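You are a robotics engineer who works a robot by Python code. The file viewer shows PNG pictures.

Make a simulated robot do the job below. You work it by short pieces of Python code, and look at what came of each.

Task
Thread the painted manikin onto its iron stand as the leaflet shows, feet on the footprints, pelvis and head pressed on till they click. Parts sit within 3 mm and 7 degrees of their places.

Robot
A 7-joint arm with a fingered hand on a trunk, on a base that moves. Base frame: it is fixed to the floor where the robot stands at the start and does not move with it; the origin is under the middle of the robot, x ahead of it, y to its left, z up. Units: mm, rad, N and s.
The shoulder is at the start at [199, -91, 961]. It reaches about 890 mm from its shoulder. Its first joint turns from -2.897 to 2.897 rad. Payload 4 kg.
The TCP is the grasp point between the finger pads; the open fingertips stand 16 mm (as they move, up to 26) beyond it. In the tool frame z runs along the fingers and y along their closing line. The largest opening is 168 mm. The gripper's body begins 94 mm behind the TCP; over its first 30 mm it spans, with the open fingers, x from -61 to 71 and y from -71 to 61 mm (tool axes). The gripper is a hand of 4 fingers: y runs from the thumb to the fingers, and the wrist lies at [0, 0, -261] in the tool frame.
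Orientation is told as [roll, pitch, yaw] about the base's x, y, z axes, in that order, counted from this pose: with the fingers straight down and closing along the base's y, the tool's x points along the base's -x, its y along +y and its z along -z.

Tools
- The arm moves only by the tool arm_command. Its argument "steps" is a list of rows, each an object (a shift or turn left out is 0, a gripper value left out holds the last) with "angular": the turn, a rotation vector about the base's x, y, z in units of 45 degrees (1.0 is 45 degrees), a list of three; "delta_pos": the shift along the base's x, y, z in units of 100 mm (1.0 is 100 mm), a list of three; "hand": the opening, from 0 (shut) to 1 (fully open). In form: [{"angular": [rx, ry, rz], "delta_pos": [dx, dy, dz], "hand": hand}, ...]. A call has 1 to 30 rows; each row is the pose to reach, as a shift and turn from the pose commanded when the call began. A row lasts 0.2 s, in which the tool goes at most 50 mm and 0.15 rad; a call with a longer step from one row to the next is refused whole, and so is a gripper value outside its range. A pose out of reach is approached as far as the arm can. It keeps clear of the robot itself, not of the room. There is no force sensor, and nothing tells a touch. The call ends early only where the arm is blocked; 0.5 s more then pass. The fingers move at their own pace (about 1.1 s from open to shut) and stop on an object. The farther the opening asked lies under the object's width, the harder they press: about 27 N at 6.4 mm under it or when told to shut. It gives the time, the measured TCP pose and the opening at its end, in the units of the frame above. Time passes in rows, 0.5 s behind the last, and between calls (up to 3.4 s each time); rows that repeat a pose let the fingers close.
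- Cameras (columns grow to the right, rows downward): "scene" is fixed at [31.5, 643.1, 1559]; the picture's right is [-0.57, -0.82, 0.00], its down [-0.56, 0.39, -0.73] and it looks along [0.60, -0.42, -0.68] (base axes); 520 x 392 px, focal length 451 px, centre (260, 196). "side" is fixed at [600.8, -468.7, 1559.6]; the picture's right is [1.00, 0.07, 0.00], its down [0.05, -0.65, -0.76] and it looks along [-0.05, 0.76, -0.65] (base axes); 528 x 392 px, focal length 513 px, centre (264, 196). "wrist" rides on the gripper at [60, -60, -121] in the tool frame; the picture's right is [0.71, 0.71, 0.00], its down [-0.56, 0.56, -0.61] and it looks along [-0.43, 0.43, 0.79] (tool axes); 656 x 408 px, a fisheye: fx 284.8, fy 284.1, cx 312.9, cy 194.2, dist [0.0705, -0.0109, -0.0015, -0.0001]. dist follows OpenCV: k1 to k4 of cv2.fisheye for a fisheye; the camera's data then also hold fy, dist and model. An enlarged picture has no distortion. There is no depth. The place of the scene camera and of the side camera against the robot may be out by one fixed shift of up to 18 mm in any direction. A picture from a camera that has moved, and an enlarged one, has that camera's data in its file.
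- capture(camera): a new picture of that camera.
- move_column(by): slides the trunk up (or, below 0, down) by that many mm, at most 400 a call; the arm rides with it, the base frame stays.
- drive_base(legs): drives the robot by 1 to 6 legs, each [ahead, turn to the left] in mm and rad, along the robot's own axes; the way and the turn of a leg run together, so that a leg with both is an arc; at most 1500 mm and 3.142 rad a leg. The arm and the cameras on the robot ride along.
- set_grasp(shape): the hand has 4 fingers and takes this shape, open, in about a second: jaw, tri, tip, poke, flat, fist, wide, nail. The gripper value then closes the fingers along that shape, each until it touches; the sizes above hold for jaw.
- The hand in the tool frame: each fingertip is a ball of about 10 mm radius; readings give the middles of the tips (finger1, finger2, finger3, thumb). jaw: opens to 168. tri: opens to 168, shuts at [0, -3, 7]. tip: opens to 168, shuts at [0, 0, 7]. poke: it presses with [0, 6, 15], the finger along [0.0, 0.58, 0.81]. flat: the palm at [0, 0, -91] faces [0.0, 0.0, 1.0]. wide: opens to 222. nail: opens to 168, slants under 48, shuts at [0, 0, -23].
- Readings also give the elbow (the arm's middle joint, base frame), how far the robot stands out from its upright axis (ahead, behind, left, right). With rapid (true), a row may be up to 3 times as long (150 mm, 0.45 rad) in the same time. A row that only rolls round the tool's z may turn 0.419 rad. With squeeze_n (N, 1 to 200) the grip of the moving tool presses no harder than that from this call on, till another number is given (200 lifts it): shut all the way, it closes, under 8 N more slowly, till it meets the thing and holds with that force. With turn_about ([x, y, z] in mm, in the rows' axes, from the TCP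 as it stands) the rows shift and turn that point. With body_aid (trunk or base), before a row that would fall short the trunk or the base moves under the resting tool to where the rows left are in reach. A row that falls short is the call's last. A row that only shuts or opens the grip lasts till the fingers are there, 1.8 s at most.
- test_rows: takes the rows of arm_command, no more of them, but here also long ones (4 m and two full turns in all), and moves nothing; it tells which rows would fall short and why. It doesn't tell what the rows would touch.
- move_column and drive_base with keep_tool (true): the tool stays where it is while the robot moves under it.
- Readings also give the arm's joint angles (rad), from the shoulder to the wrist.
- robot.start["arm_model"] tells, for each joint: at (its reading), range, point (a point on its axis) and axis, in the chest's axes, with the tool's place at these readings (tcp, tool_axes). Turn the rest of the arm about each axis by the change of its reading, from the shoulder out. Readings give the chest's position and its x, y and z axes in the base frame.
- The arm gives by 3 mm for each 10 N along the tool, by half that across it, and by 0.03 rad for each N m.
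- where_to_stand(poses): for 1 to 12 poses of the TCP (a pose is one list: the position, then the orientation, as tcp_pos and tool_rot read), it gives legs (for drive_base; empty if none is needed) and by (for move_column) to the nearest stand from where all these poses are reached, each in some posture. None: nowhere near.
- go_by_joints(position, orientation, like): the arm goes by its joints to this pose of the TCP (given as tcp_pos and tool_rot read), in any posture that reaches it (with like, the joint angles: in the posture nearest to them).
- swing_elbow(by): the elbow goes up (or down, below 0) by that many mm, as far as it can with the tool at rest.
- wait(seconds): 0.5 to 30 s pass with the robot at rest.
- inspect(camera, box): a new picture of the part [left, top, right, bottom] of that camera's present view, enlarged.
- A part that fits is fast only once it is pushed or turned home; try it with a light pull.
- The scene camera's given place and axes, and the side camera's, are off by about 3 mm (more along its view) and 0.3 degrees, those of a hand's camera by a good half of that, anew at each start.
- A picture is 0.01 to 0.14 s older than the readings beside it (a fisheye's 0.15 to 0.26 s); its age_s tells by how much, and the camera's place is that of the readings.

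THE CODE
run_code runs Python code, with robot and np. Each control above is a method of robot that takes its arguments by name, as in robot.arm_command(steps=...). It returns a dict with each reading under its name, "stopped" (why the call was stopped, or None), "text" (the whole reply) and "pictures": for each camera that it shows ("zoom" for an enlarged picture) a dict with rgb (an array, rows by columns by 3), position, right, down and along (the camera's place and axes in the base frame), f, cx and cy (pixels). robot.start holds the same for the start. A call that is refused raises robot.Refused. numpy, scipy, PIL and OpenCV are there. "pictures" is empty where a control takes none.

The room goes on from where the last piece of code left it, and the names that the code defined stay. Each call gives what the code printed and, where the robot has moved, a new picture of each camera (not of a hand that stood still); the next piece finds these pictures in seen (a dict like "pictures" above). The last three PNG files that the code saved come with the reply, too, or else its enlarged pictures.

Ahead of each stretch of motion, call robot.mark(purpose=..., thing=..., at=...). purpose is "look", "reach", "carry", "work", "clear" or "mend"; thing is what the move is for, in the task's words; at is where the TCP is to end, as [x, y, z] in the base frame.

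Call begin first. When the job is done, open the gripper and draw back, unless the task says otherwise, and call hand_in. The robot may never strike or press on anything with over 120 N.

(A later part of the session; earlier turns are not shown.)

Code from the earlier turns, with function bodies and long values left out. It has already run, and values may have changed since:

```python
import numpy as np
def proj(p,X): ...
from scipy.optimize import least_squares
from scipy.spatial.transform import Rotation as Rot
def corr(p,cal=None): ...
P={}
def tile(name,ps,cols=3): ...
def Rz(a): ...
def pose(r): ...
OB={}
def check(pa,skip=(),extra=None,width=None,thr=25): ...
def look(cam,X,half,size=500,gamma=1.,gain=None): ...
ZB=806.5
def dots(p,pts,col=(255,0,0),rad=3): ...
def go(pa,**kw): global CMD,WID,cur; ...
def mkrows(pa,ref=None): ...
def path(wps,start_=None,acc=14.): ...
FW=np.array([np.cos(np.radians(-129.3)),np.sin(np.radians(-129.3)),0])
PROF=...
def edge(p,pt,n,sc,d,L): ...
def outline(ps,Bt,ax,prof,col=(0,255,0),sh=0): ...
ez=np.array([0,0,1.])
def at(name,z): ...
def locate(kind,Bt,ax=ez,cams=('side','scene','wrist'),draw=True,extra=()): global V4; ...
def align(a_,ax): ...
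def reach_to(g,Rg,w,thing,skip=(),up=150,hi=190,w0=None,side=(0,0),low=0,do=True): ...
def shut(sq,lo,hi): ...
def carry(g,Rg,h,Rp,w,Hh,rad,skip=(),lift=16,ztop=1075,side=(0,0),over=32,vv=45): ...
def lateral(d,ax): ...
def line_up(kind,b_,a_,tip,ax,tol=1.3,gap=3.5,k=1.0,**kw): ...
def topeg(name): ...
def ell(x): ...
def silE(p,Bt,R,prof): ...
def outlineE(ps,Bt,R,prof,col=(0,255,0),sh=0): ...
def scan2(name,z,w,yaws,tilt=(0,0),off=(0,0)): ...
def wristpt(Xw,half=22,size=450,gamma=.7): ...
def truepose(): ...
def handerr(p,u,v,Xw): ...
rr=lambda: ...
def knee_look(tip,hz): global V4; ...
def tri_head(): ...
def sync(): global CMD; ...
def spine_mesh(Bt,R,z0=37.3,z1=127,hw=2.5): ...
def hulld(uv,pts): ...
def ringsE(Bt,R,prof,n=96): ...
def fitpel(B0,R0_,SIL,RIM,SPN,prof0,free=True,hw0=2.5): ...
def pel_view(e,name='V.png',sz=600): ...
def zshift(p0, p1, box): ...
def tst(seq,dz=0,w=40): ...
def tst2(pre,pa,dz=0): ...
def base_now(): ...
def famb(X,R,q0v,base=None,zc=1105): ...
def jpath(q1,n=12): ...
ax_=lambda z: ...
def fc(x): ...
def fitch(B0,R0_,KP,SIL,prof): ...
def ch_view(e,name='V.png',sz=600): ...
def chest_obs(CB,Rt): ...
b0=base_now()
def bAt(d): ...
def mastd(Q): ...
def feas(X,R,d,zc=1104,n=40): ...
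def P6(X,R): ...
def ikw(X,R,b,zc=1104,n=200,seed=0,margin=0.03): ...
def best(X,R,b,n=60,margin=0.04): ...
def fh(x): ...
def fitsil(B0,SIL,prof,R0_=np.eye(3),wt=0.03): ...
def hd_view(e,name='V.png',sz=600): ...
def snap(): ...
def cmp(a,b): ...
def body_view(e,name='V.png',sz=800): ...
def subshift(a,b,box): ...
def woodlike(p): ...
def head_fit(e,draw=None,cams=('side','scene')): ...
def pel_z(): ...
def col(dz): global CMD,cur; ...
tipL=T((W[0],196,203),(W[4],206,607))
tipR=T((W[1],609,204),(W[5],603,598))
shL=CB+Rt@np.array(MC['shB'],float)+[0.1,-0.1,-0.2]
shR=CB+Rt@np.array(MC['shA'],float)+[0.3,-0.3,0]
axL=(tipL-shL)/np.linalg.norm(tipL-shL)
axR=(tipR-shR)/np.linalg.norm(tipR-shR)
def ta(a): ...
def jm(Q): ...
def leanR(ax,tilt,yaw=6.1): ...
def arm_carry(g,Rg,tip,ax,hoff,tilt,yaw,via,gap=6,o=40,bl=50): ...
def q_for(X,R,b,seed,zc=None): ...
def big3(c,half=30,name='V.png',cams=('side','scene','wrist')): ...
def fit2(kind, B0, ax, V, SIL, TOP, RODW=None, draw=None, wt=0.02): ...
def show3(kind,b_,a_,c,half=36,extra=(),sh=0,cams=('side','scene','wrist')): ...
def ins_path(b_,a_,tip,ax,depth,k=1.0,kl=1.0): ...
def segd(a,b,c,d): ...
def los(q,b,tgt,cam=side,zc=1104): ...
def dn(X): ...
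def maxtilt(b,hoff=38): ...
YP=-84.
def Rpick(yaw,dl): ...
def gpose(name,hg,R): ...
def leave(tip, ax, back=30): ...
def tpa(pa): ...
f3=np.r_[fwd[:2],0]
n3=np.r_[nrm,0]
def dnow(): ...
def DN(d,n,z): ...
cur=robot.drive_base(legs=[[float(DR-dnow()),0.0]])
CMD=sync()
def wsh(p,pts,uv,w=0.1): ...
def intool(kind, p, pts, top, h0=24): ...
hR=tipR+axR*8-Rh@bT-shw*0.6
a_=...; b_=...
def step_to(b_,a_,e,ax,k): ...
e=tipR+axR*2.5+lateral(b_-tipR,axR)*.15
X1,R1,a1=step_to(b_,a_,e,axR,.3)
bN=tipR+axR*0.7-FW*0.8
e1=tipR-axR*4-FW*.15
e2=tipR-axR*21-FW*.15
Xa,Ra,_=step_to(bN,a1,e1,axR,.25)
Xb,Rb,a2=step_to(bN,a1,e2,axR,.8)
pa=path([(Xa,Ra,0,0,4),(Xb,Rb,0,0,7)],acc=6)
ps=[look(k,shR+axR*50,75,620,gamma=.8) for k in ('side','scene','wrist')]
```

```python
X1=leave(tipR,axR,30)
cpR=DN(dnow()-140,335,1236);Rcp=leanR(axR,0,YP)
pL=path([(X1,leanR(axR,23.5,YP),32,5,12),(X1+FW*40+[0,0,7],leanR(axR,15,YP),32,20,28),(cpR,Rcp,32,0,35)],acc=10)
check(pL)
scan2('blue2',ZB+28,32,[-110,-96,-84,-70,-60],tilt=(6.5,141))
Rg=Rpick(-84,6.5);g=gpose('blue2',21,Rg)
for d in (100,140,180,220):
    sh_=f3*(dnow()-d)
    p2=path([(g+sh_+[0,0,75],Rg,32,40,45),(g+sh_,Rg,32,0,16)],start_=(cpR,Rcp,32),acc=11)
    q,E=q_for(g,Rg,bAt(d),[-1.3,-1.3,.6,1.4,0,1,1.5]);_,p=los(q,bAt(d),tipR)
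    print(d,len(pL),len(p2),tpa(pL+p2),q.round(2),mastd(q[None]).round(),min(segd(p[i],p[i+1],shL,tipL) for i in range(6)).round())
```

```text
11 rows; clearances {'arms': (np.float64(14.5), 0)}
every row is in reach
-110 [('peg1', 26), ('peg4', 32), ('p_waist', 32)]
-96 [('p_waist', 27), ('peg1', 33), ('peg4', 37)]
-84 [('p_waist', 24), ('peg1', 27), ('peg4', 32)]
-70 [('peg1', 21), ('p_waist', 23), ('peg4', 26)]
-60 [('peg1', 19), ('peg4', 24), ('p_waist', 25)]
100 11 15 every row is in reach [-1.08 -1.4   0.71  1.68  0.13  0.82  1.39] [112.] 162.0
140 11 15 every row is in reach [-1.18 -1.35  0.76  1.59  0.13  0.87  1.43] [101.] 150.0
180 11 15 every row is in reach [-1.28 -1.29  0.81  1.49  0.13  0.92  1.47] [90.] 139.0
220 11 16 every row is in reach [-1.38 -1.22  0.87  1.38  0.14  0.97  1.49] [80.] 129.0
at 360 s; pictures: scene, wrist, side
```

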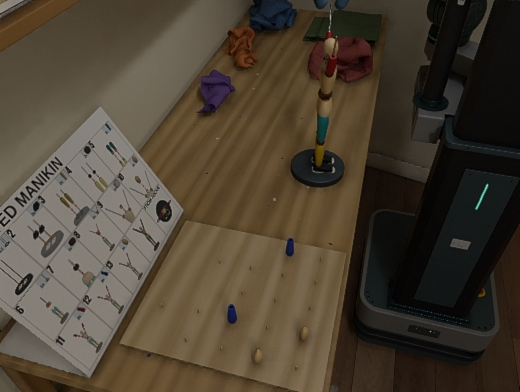

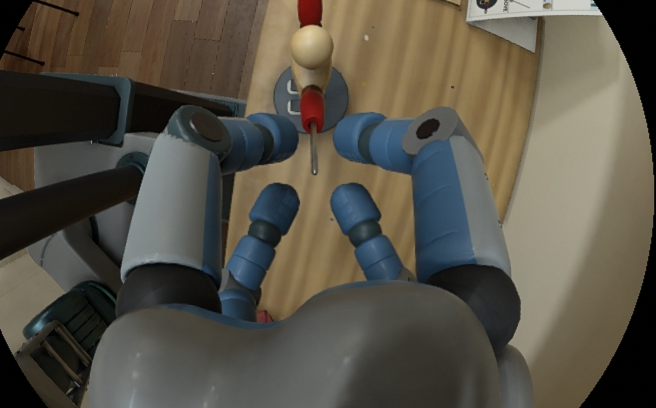

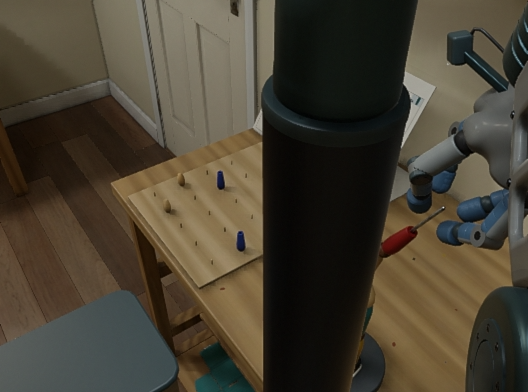

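```python
d=130;sh_=f3*(dnow()-d)
p2=path([(g+sh_+[0,0,75],Rg,32,40,45),(g+sh_,Rg,32,0,16)],start_=(cpR,Rcp,32),acc=11)
t_=robot.test_rows(steps=mkrows(pL+p2));print(t_['text'])
print(robot.start['arm_model'])
print(dn(tipL),dn(tipR),dn(shL),dn(g))
```

```text
every row is in reach
fingertips at the last pose, as now bent (base frame): [[738.0, -20.0, 826.0], [768.0, -44.0, 829.0], [744.0, -74.0, 829.0], [715.0, -50.0, 825.0]]
{'at': [0.5805, -1.48353, -0.05166, 1.62246, -0.41801, 1.5708, -0.24976], 'range': [[-2.86234, 2.86234], [-2.35619, 2.35619], [-1.46608, 2.05949], [0.03491, 2.56563], [-1.46608, 1.46608], [-2.00713, 2.00713], [-3.00197, 3.00197]], 'point': [[60.0, 0.0, -159.7], [198.8, -91.1, -79.7], [198.8, -91.1, 0.1], [212.6, -73.6, 263.8], [343.6, 92.5, 299.8], [362.1, 165.1, 299.8], [362.1, 165.1, 229.8]], 'axis': [[0.0, 0.0, -1.0], [0.0, 0.0, -1.0], [-0.7852, 0.6193, 0.0], [-0.7852, 0.6193, 0.0], [0.0, 0.0, -1.0], [-0.969, 0.2472, 0.0], [0.0, 0.0001, -1.0]], 'slides': [False, False, False, False, False, False, False], 'tcp': [362.1, 165.1, 39.0], 'tool_axes': [[-1.0, 0.0, 0.0], [0.0, 1.0, 0.0001], [0.0, 0.0001, -1.0]]}
(np.float64(164.0), np.float64(397.0)) (np.float64(331.0), np.float64(434.0)) (np.float64(214.0), np.float64(408.0)) (np.float64(-57.0), np.float64(418.0))
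at 360 s; pictures: scene, wrist, side
```

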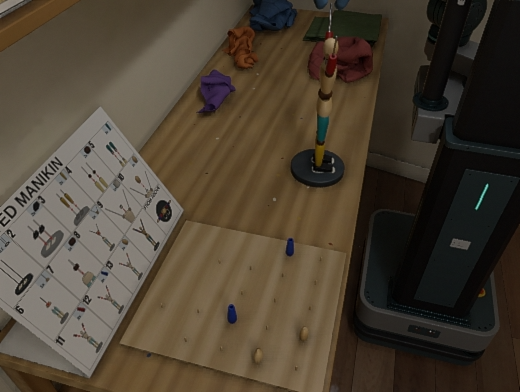

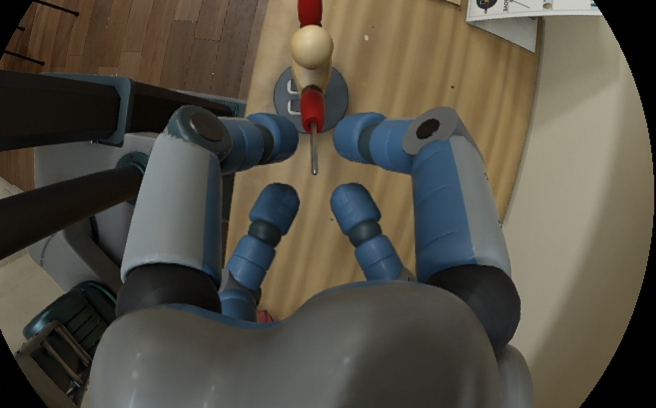

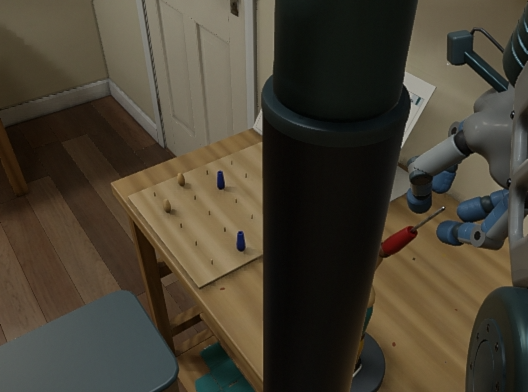

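```python
robot.mark(purpose='clear',thing='red upper arm',at=list(map(float,cpR)))
go(pL);print(pel_z())
def drive(d):
    global cur,CMD
    cur=robot.drive_base(legs=[[float(d-dnow()),0.0]])
    print(cur['stopped'],cur['robot x, y, heading'],dn(base_now()),cur['joint angles'],cur['time_s']);CMD=sync()
if not cur['stopped'] and dn(cur['tcp_pos'])[1]<342:
    robot.mark(purpose='reach',thing='blue forearm',at=list(map(float,g)))
    drive(115)
    print(pel_z())
    b_,a_=locate('blue',at('blue2',ZB),cams=('side','scene','wrist'))
```

```text
t 362.2 tcp [ 705.8 -133.8 1236.7] err [0.57 1.6  0.7 ] [ 0.42 -0.19 -0.05] w 32.7 [[25.5, -0.1, 5.7], [0.0, 26.1, 6.7], [-26.3, -0.1, 7.3], [0.5, -26.3, 6.4]] q [-1.255, -1.272, 0.051, 1.161, -0.009, 1.927, 1.543] zc 1102.4
(-0.0, -0.05)
None [294.1, -157.1, -0.881] (np.float64(116.0), np.float64(1.0)) [-1.255, -1.271, 0.051, 1.159, -0.003, 1.929, 1.536] 364.7
sync: book [ 705.23 -135.4  1236.  ] true [ 461.19  164.46 1235.61] read [ 461.1  163.4 1236.2]
(0.12, -0.25)
bottom [510.97 237.8  806.47] axis tilt [-0.76  0.36  0.  ] wshift [-0.45  0.9   0.21] score [np.float64(0.49), np.float64(0.69), np.float64(0.38)]
at 365 s; pictures: scene, wrist, side, V.png
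```

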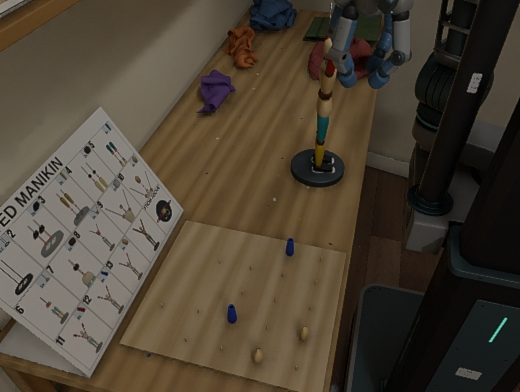

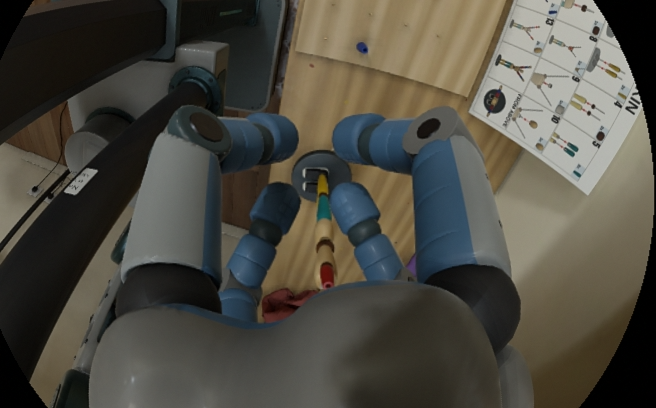

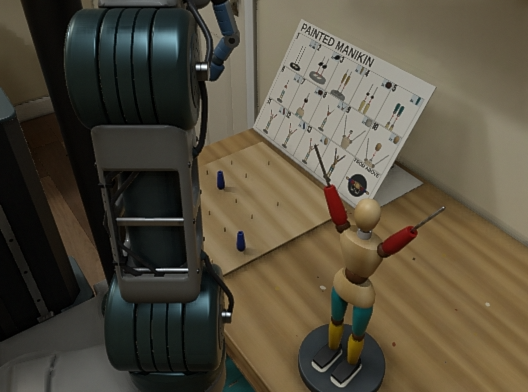

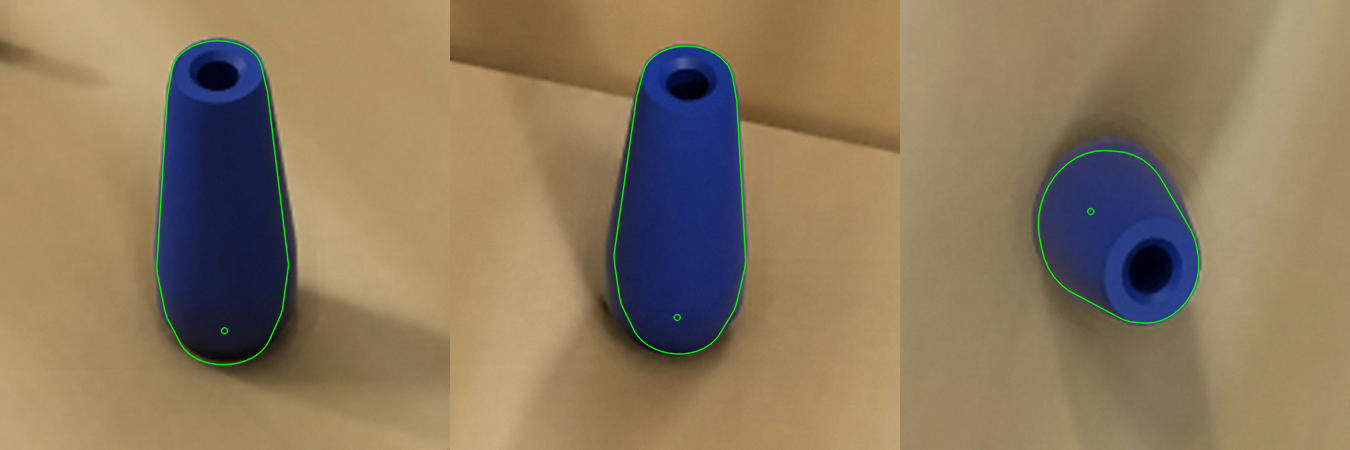

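```python
PROF['blue']=[(0,6.3),(5,8.4),(12,9.1),(42,6.7),(46.7,5.9)]
P['blue2'][:2]=[511.3,238.5]
Rg=Rpick(-84,6.5);g=gpose('blue2',21.5,Rg)
pa=path([(g+[0,0,75],Rg,32,40,45),(g,Rg,32,0,16)],acc=11)
if check(pa):
    go(pa);axc=ez;V=big3(at('blue2',ZB+25),36)
```

```text
15 rows; clearances {'blue2': (np.float64(6.6), 14), 'board': (np.float64(6.7), 14), 'p_waist': (np.float64(23.3), 14)}
every row is in reach
t 368.2 tcp [511.4 239.3 834.9] err [ 0.72  0.3  -0.06] [ 0.2  -0.19  0.09] w 32.7 [[25.5, -0.1, 5.7], [0.0, 26.1, 6.7], [-26.3, -0.1, 7.3], [0.5, -26.3, 6.4]] q [-0.653, -1.66, 1.585, 0.019, -1.356, 1.676, 2.679] zc 1106.5
at 368 s; pictures: scene, wrist, side, V.png
```

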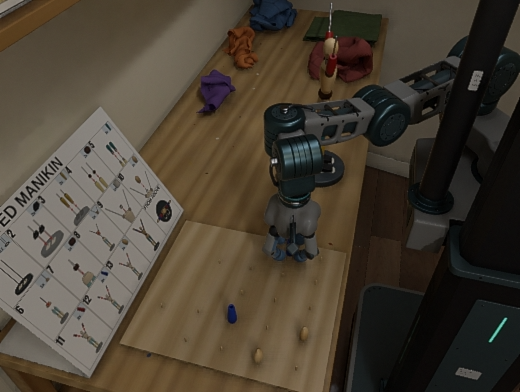

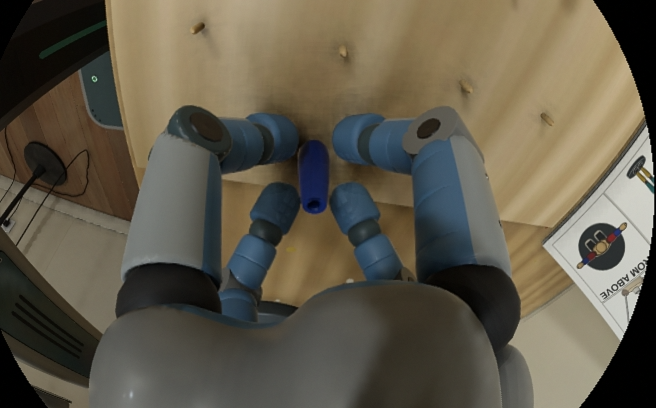

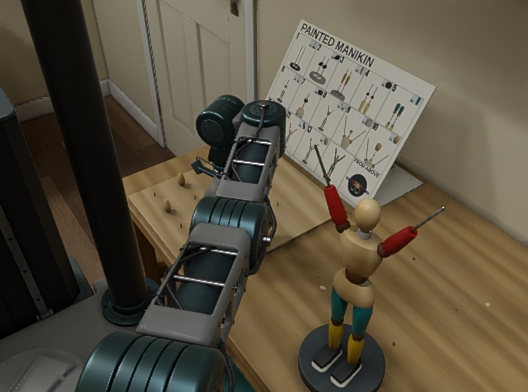

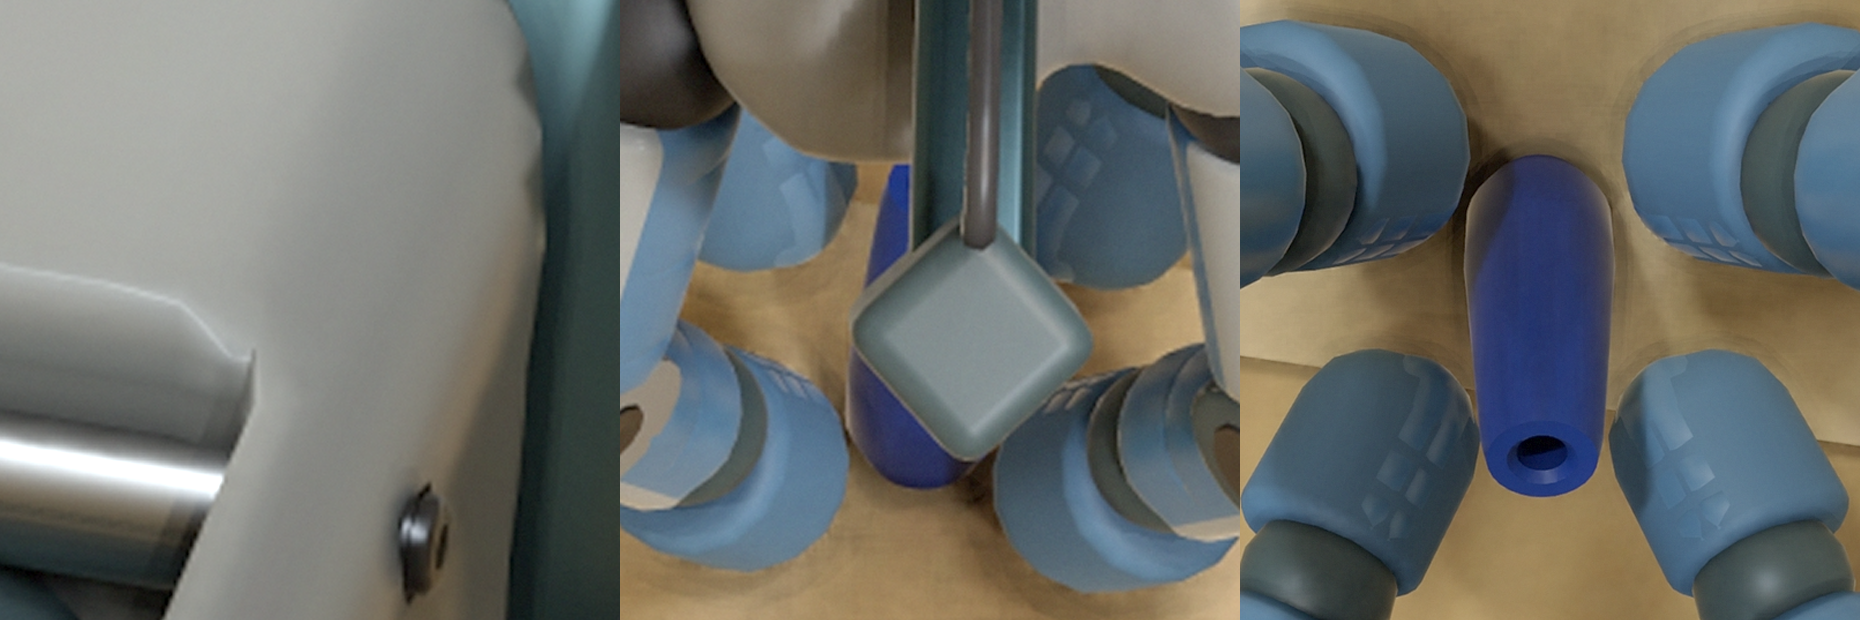

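```python
cp=DN(dnow()-135,335,1238);Rcp=leanR(axR,-3,YP)
p1=path([(g+[0,0,18],Rg,0,0,10),(g+[0,0,150]-n3*35,Rg,0,60,42),(cp,Rcp,0,0,42)],start_=(g,Rg,0),acc=10)
t_=tpa(p1);print(len(p1),t_)
if t_.startswith('every') and shut(3,12,21):
    print('rr',rr());topeg('blue2')
    robot.mark(purpose='carry',thing='blue forearm',at=list(map(float,hR)))
    go(p1);print(rr())
    if not cur['stopped'] and 14<rr()<19 and dn(cur['tcp_pos'])[1]<342:
        b=base_now();dh=np.radians(b0[2]-b[2])
        cur=robot.drive_base(legs=[[float(495-dnow()),float(dh)]])
        print(cur['stopped'],cur['robot x, y, heading'],dn(base_now()),cur['joint angles'],cur['time_s']);CMD=sync();print(pel_z())
        X,R=pose(cur)
        ps=[look('scene',(tipR+shR)/2+[0,0,10],60,620,gamma=.8),look('wrist',tipR-axR*30,50,620,gamma=.8),look('wrist',X-[0,0,5],36,620,gamma=.75)]
        for p in ps[:2]: dots(p,[tipR,shR+axR*53,tipL],(255,0,255))
        V=tile('V.png',ps,3)
```

```text
17 every row is in reach
t 369.5 tcp [511.2 239.3 835.3] err [0.52 0.3  0.34] [ 0.09 -0.2   0.21] w 12.7 [[16.4, -0.2, 6.6], [-0.3, 15.5, 7.1], [-16.8, 0.0, 7.0], [-0.6, -17.4, 7.1]] q [-0.653, -1.66, 1.583, 0.021, -1.354, 1.676, 2.677] zc 1106.5
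rr 16.52861604376905
t 373.3 tcp [ 471.7  155.9 1239.8] err [ 1.52 -1.27  1.8 ] [-0.04 -0.12  0.22] w 12.4 [[16.6, 0.0, 5.8], [-0.1, 15.3, 7.4], [-14.4, 0.5, 6.9], [0.0, -15.4, 6.4]] q [-1.216, -1.293, 0.084, 1.134, -0.112, 1.963, 1.623] zc 1108.2
15.427251183659186
None [531.0, -456.1, -0.904] (np.float64(497.0), np.float64(-2.0)) [-1.216, -1.293, 0.086, 1.134, -0.117, 1.963, 1.625] 376.4
sync: book [ 470.18  157.17 1238.  ] true [ 719.86 -148.4  1238.34] read [ 720.8 -148.  1238.4]
(-0.0, -0.05)
at 376 s; pictures: scene, wrist, side, V.png
```

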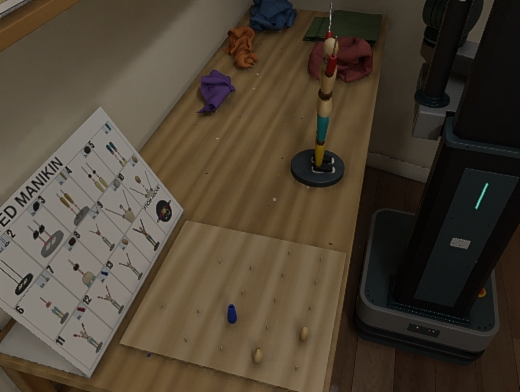

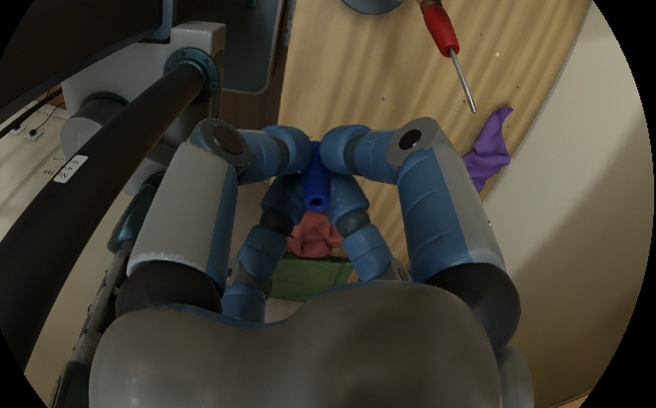

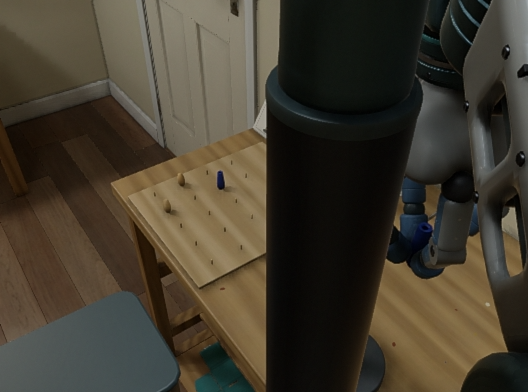

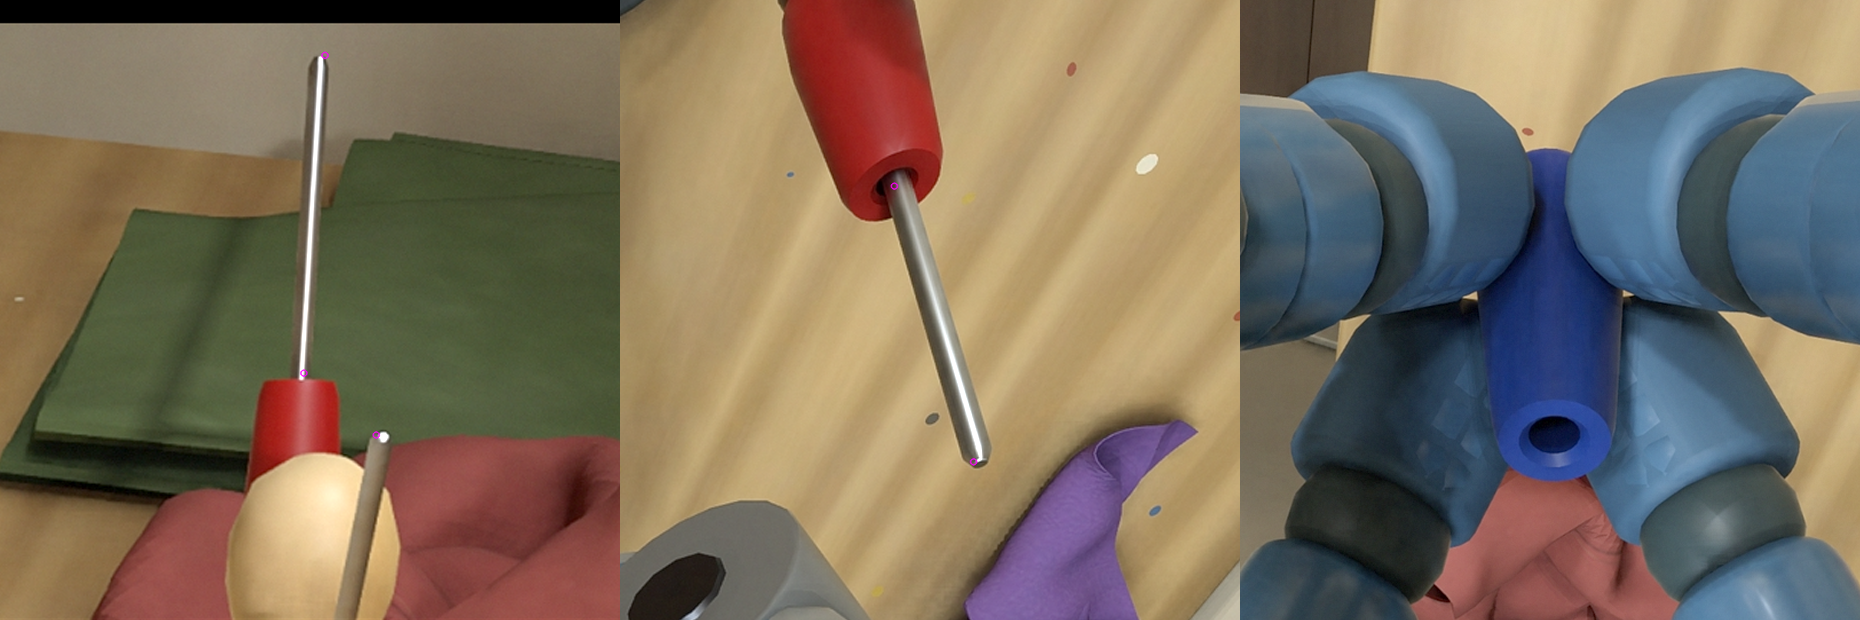

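```python
def yaw_rods(p,uR,uL):
    global tipR,tipL,shR,shL,axR,axL
    c=np.array([699.5,0,0]);q=corr(p)
    def f(x):
        M=Rz(x[0]);uv=proj(q,[c+M@(t-c)+FW*x[1] for t in (tipR,tipL)]);return np.r_[uv[0,0]-uR,uv[1,0]-uL,x[1]*3]
    s=least_squares(f,[0,0]);M=Rz(s.x[0]);print('yaw',s.x,s.fun)
    tipR,tipL,shR,shL=[c+M@(t-c)+FW*s.x[1] for t in (tipR,tipL,shR,shL)];axR=M@axR;axL=M@axL;print(tipR,tipL)
yaw_rods(V[0],319,383.5)
print(wsh(V[1],[tipR],np.array([(979,462)])))
bT,aT=intool('blue',V[2],[(1480,300),(1493,420),(1622,300),(1617,420),(1549,149),(1554,481)],(1554,440),h0=21.5)
tl=23;Rh=leanR(axR,tl,YP);hR=tipR+axR*7.5-Rh@bT;print(ta(Rh@aT),hR)
p2=path([(hR+FW*45+[0,0,7],leanR(axR,tl*.62,YP),0,20,30),(hR+[0,0,3],Rh,0,3,14),(hR,Rh,0,0,7)],acc=10)
if check(p2,width=16):
    robot.mark(purpose='carry',thing='blue forearm',at=list(map(float,hR)))
    go(p2)
    e=tipR+axR*7.5;a1=Rh@aT
    ps=[look('side',e+a1*16,36,900,gamma=.7),look('wrist',e+a1*16,45,900,gamma=.7)];V=tile('V.png',ps,2)
```

```text
yaw [0.78 0.03] [-0.02 -0.02  0.08]
[ 767.15  -53.15 1197.21] [ 631.87   52.74 1196.86]
(array([0.08, 0.25, 0.12]), array([0.  , 0.  , 0.01, 0.02, 0.01]))
in tool [ 1.88 -1.62 29.16] [-0.05  0.05 -1.  ] tilt 4.0 res [ 0.2 -0.1 -0.1  0.1  0.   0.1  0.1  0.  -0.2 -0.3  0.1]
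(np.float64(26.992915285202308), np.float64(-38.11626192984639)) [ 780.5   -63.96 1229.71]
10 rows; clearances {'arms': (np.float64(20.0), 9)}
every row is in reach
t 379.6 tcp [ 780.5  -66.3 1230.8] err [-0.   -2.34  1.09] [-0.02  0.1  -0.06] w 12.7 [[16.6, 0.0, 5.8], [-0.1, 15.3, 7.4], [-14.4, 0.5, 6.9], [0.0, -15.4, 6.4]] q [-1.093, -1.196, 0.461, 0.658, 0.967, 2.007, 0.394] zc 1108.1
at 380 s; pictures: scene, wrist, side, V.png
```

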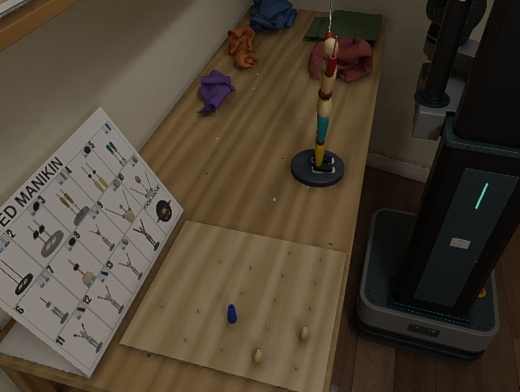

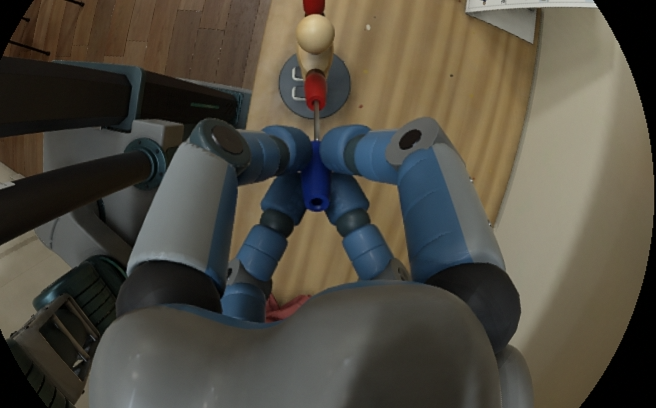

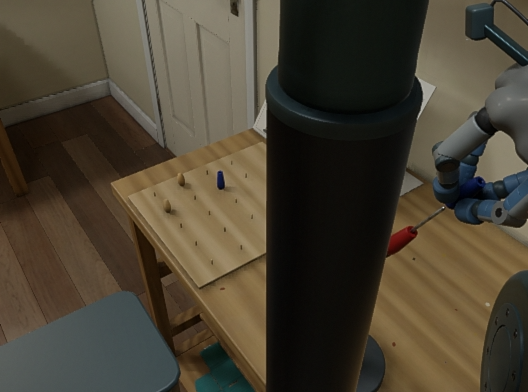

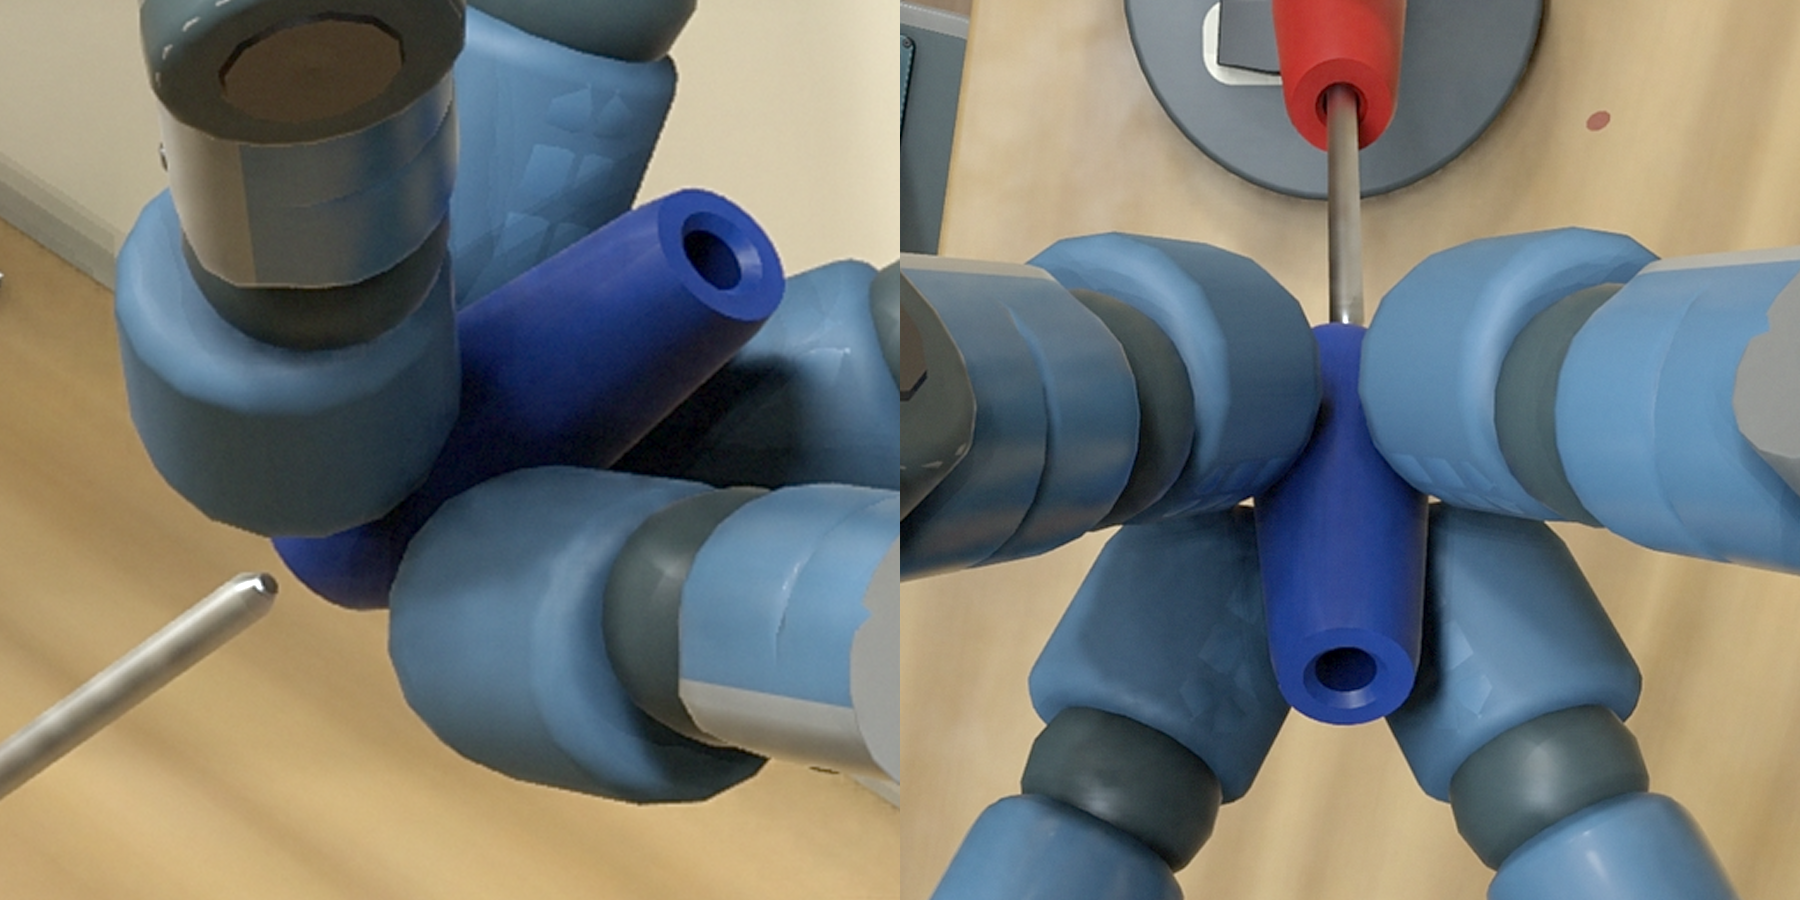

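```python
b_,a_=fit2('blue',e,axR,V,
 {0:[(273,542),(285,566),(305,587),(335,604),(370,609),(460,310),(560,254),(615,465),(740,352)],1:[(1254,505),(1270,650),(1428,500),(1420,650),(1340,323),(1346,724)]},
 {0:(721,255),1:(1346,676)},RODW=(tipR,axR,[(1347,310),(1343,110)]))
lt=lateral(b_-tipR,axR);up=np.cross(FW,axR);print(lt,'FW',lt@FW,'inplane',lt@up,up,(b_-tipR)@axR,np.degrees(np.cross(a_,axR)))
print(proj(corr(V[0]),[tipR,tipR-axR*20]))
```

```text
bottom [ 769.93  -56.66 1205.27] axis (np.float64(27.040688106091885), np.float64(-37.659631509043344)) wshift [-0.15  0.07 -0.04] rms 0.12 [-0.1  0.  -0.  -0.1  0.1  0.4 -0.   0.2 -0.   0.1 -0.1  0.2 -0.1  0.   0.  -0.  -0.1 -0.1 -0.  -0.   0. ]
[-0.59 -0.85 -0.03] FW 1.0351060766393685 inplane -0.09017102558439123 [-0.68  0.56  0.47] 9.161394342766425 [ 0.72  0.52 -0.13]
[[266.14 583.6 ]
 [117.99 688.05]]
at 380 s; pictures: none, as the robot has not moved
```

```python
pa=ins_path(b_,a_,tipR,axR,20,k=.8,kl=.7);print(len(pa),tpa(pa))
if tpa(pa).startswith('every'):
    robot.mark(purpose='carry',thing='blue forearm',at=list(map(float,pa[-1][0])))
    go(pa);print(pel_z());e2=tipR-axR*20
    ps=[look('side',e2+axR*14,45,900,gamma=.7),look('wrist',e2+axR*14,50,900,gamma=.7)]
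    outline(ps[:1],e2,axR,PROF['blue']);dots(ps[0],[e2+axR*46.7],(0,255,0));dots(ps[0],[tipR+axR*s for s in (-50,-35,0)],(255,0,255));V5=tile('V.png',ps,2)
```

```text
7 every row is in reach
t 381.5 tcp [ 770.   -55.4 1202.9] err [-0.37 -0.23 -0.91] [-0.28  0.09  0.04] w 12.7 [[16.6, 0.0, 5.8], [-0.1, 15.3, 7.4], [-14.4, 0.5, 6.9], [0.0, -15.4, 6.4]] q [-1.031, -1.307, 0.532, 0.644, 1.122, 1.965, 0.276] zc 1108.1
(0.06, -0.1)
at 382 s; pictures: scene, wrist, side, V.png
```

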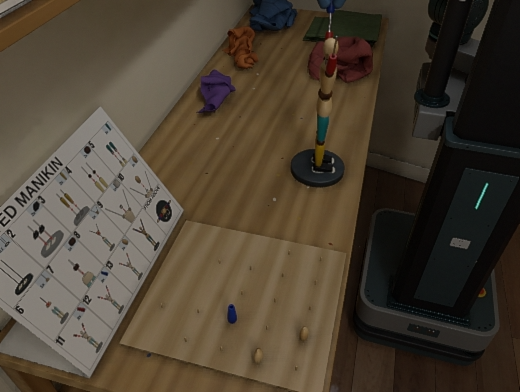

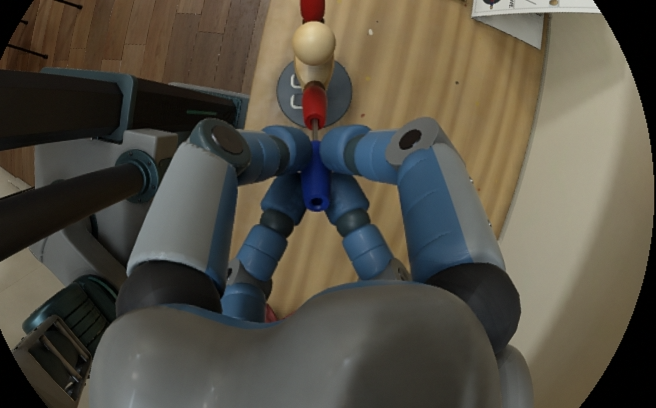

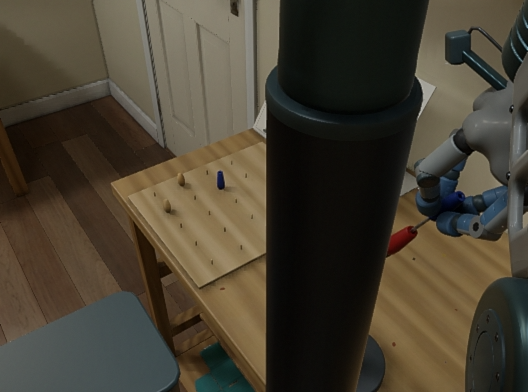

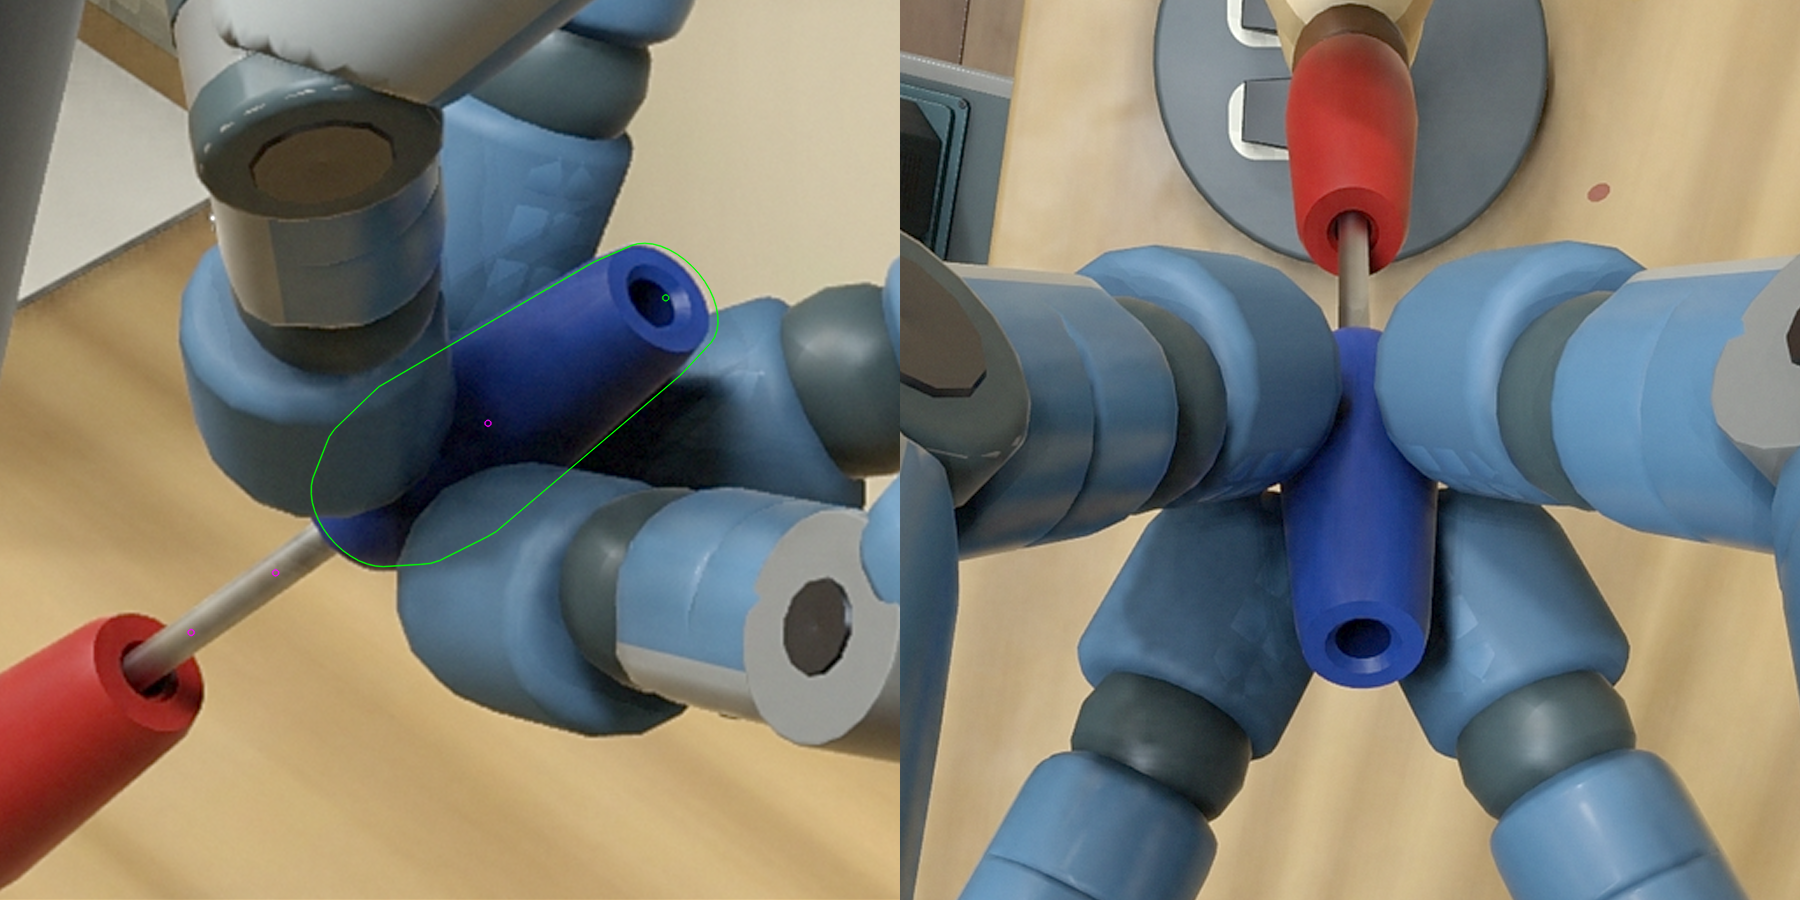

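```python
robot.mark(purpose='clear',thing='blue forearm',at=list(map(float,CMD[0])))
go([(CMD[0],CMD[1],32)])
print(pel_z());OB['blueR']=[(shR+axR*53,shR+axR*100,9)]
ps=[look(k,shR+axR*70,55,620,gamma=.8) for k in ('side','scene','wrist')];V=tile('V.png',ps,3)
scan2('blue1',ZB+28.5,32,[-100,-84,-60,-45,-20,6,20],tilt=(0,0))
scan2('hand1',ZB+21,32,[-100,-84,-60,-45,-20,6,20],tilt=(0,0))
```

```text
t 382.5 tcp [ 769.9  -55.2 1203. ] err [-0.47 -0.03 -0.81] [-0.28  0.09  0.04] w 32.3 [[26.2, 0.0, 5.4], [0.5, 25.6, 7.2], [-25.0, -0.4, 6.4], [0.1, -25.6, 6.5]] q [-1.031, -1.307, 0.532, 0.646, 1.122, 1.965, 0.278] zc 1108.1
(0.06, -0.1)
-100 [('p_yel2', 31), ('p_red1', 31), ('hand1', 31)]
-84 [('p_yel2', 28), ('p_red1', 28), ('hand1', 32)]
-60 [('p_yel2', 20), ('p_red1', 20), ('peg2', 25)]
-45 [('p_yel2', 20), ('p_red1', 20), ('peg2', 24)]
-20 [('p_yel2', 27), ('p_red1', 27), ('peg2', 31)]
6 [('p_yel2', 28), ('p_red1', 28), ('hand1', 32)]
20 [('p_yel2', 23), ('p_red1', 23), ('peg2', 27)]
-100 [('blue1', 20), ('hand2', 26), ('peg2', 29)]
-84 [('blue1', 20), ('peg2', 26), ('hand2', 29)]
-60 [('peg2', 18), ('peg3', 23), ('p_red1', 23)]
-45 [('peg2', 17), ('peg3', 23), ('p_red1', 23)]
-20 [('peg2', 24), ('blue1', 25), ('hand2', 28)]
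6 [('blue1', 20), ('peg2', 26), ('hand2', 29)]
20 [('peg2', 20), ('peg3', 26), ('p_red1', 26)]
at 383 s; pictures: scene, wrist, side, V.png
```

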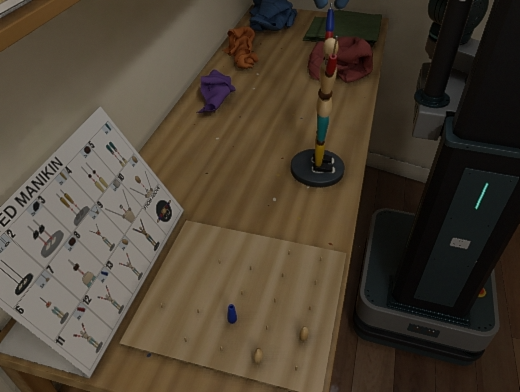

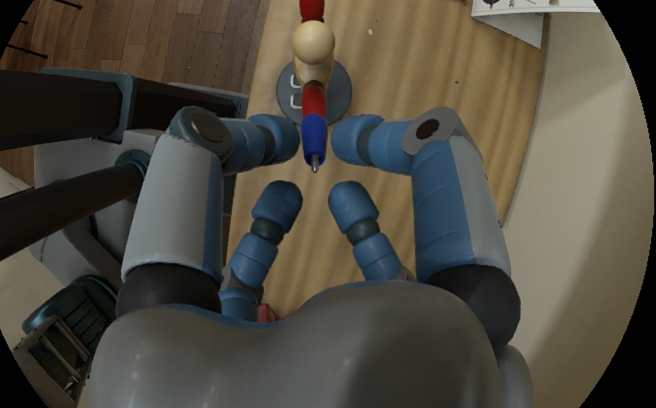

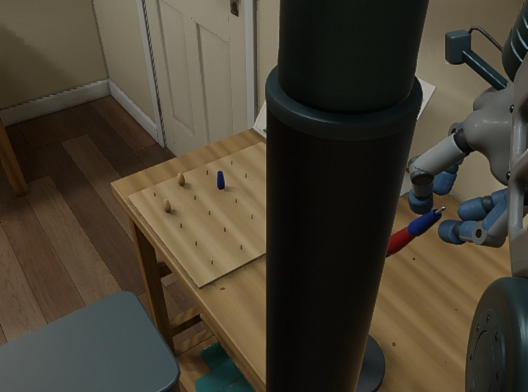

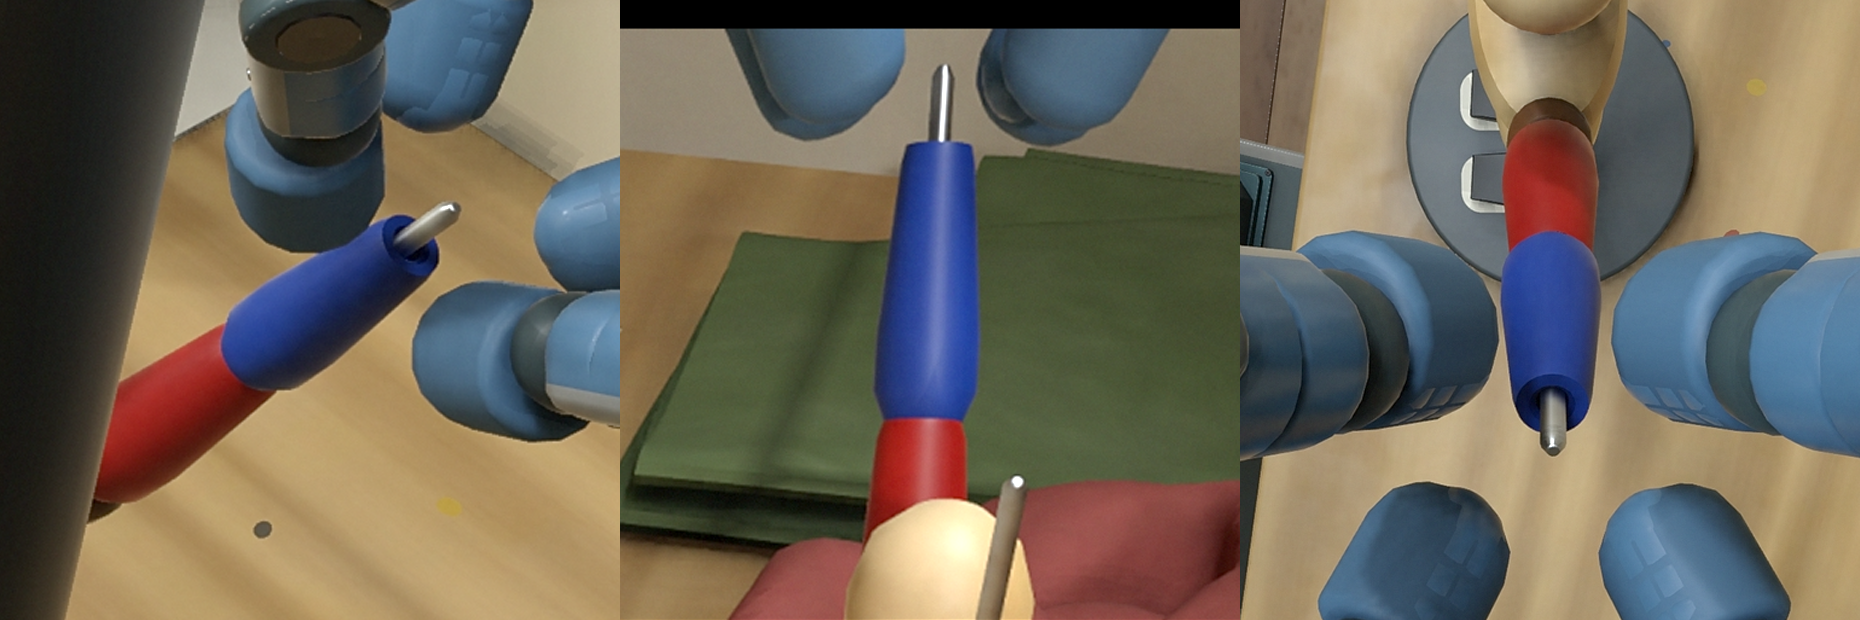

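```python
X1=leave(tipR,axR,30)
cpR=DN(dnow()-130,335,1236);Rcp=leanR(axR,0,YP+12)
pL=path([(X1,leanR(axR,23.5,YP),32,5,12),(X1+FW*40+[0,0,7],leanR(axR,15,YP),32,20,28),(cpR,Rcp,32,0,35)],acc=10)
Rg=leanR(axL,-3,6.1);g=gpose('blue1',21.5,Rg);sh_=f3*(dnow()+223)
p2=path([(g+sh_+[0,0,75],Rg,32,40,45),(g+sh_,Rg,32,0,16)],start_=(cpR,Rcp,32),acc=11)
print(len(pL),len(p2),tpa((pL+p2)[:30]))
if check(pL):
    robot.mark(purpose='clear',thing='blue forearm',at=list(map(float,cpR)))
    go(pL);print(pel_z())
    if not cur['stopped'] and dn(cur['tcp_pos'])[1]<342:
        robot.mark(purpose='reach',thing='blue forearm',at=list(map(float,g)))
        b=base_now();print(b,dn(b))
        drive(-223);print(pel_z())
        b_,a_=locate('blue',at('blue1',ZB),cams=('side','scene'))
```

```text
11 18 would fall short: row 27, 28, 29 (row 27: joint 4, 5 at its end (1 is at the shoulder); short by 9.0 mm and 0.0 rad; another posture of the arm reache
11 rows; clearances {'blueR': (np.float64(10.3), 0), 'arms': (np.float64(12.5), 0)}
every row is in reach
t 385.3 tcp [ 712.2 -144.7 1235.9] err [ 0.15 -0.81 -0.1 ] [-0.13  0.02  0.04] w 32.7 [[26.2, 0.0, 5.4], [-0.1, 26.6, 5.9], [-25.0, -0.4, 6.4], [0.1, -25.6, 6.5]] q [-1.223, -1.302, 0.051, 1.183, 0.002, 1.909, 1.304] zc 1108.1
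(-0.0, -0.05)
(531.0, -456.1, np.float64(-51.79538467982642)) (np.float64(497.0), np.float64(-2.0))
None [74.1, 119.4, -0.891] (np.float64(-237.0), np.float64(3.0)) [-1.223, -1.3, 0.051, 1.183, 0.002, 1.909, 1.304] 389.2
sync: book [ 712.05 -143.89 1236.  ] true [ 247.43  434.77 1238.2 ] read [ 247.8  434.6 1236.2]
(-2.92, -0.95)
bottom [446.13 425.38 806.14] axis tilt [-0.16 -0.56  0.  ] wshift [-0.01 -0.01 -0.01] score [np.float64(0.45), np.float64(0.55)]
at 389 s; pictures: scene, wrist, side, V.png
```

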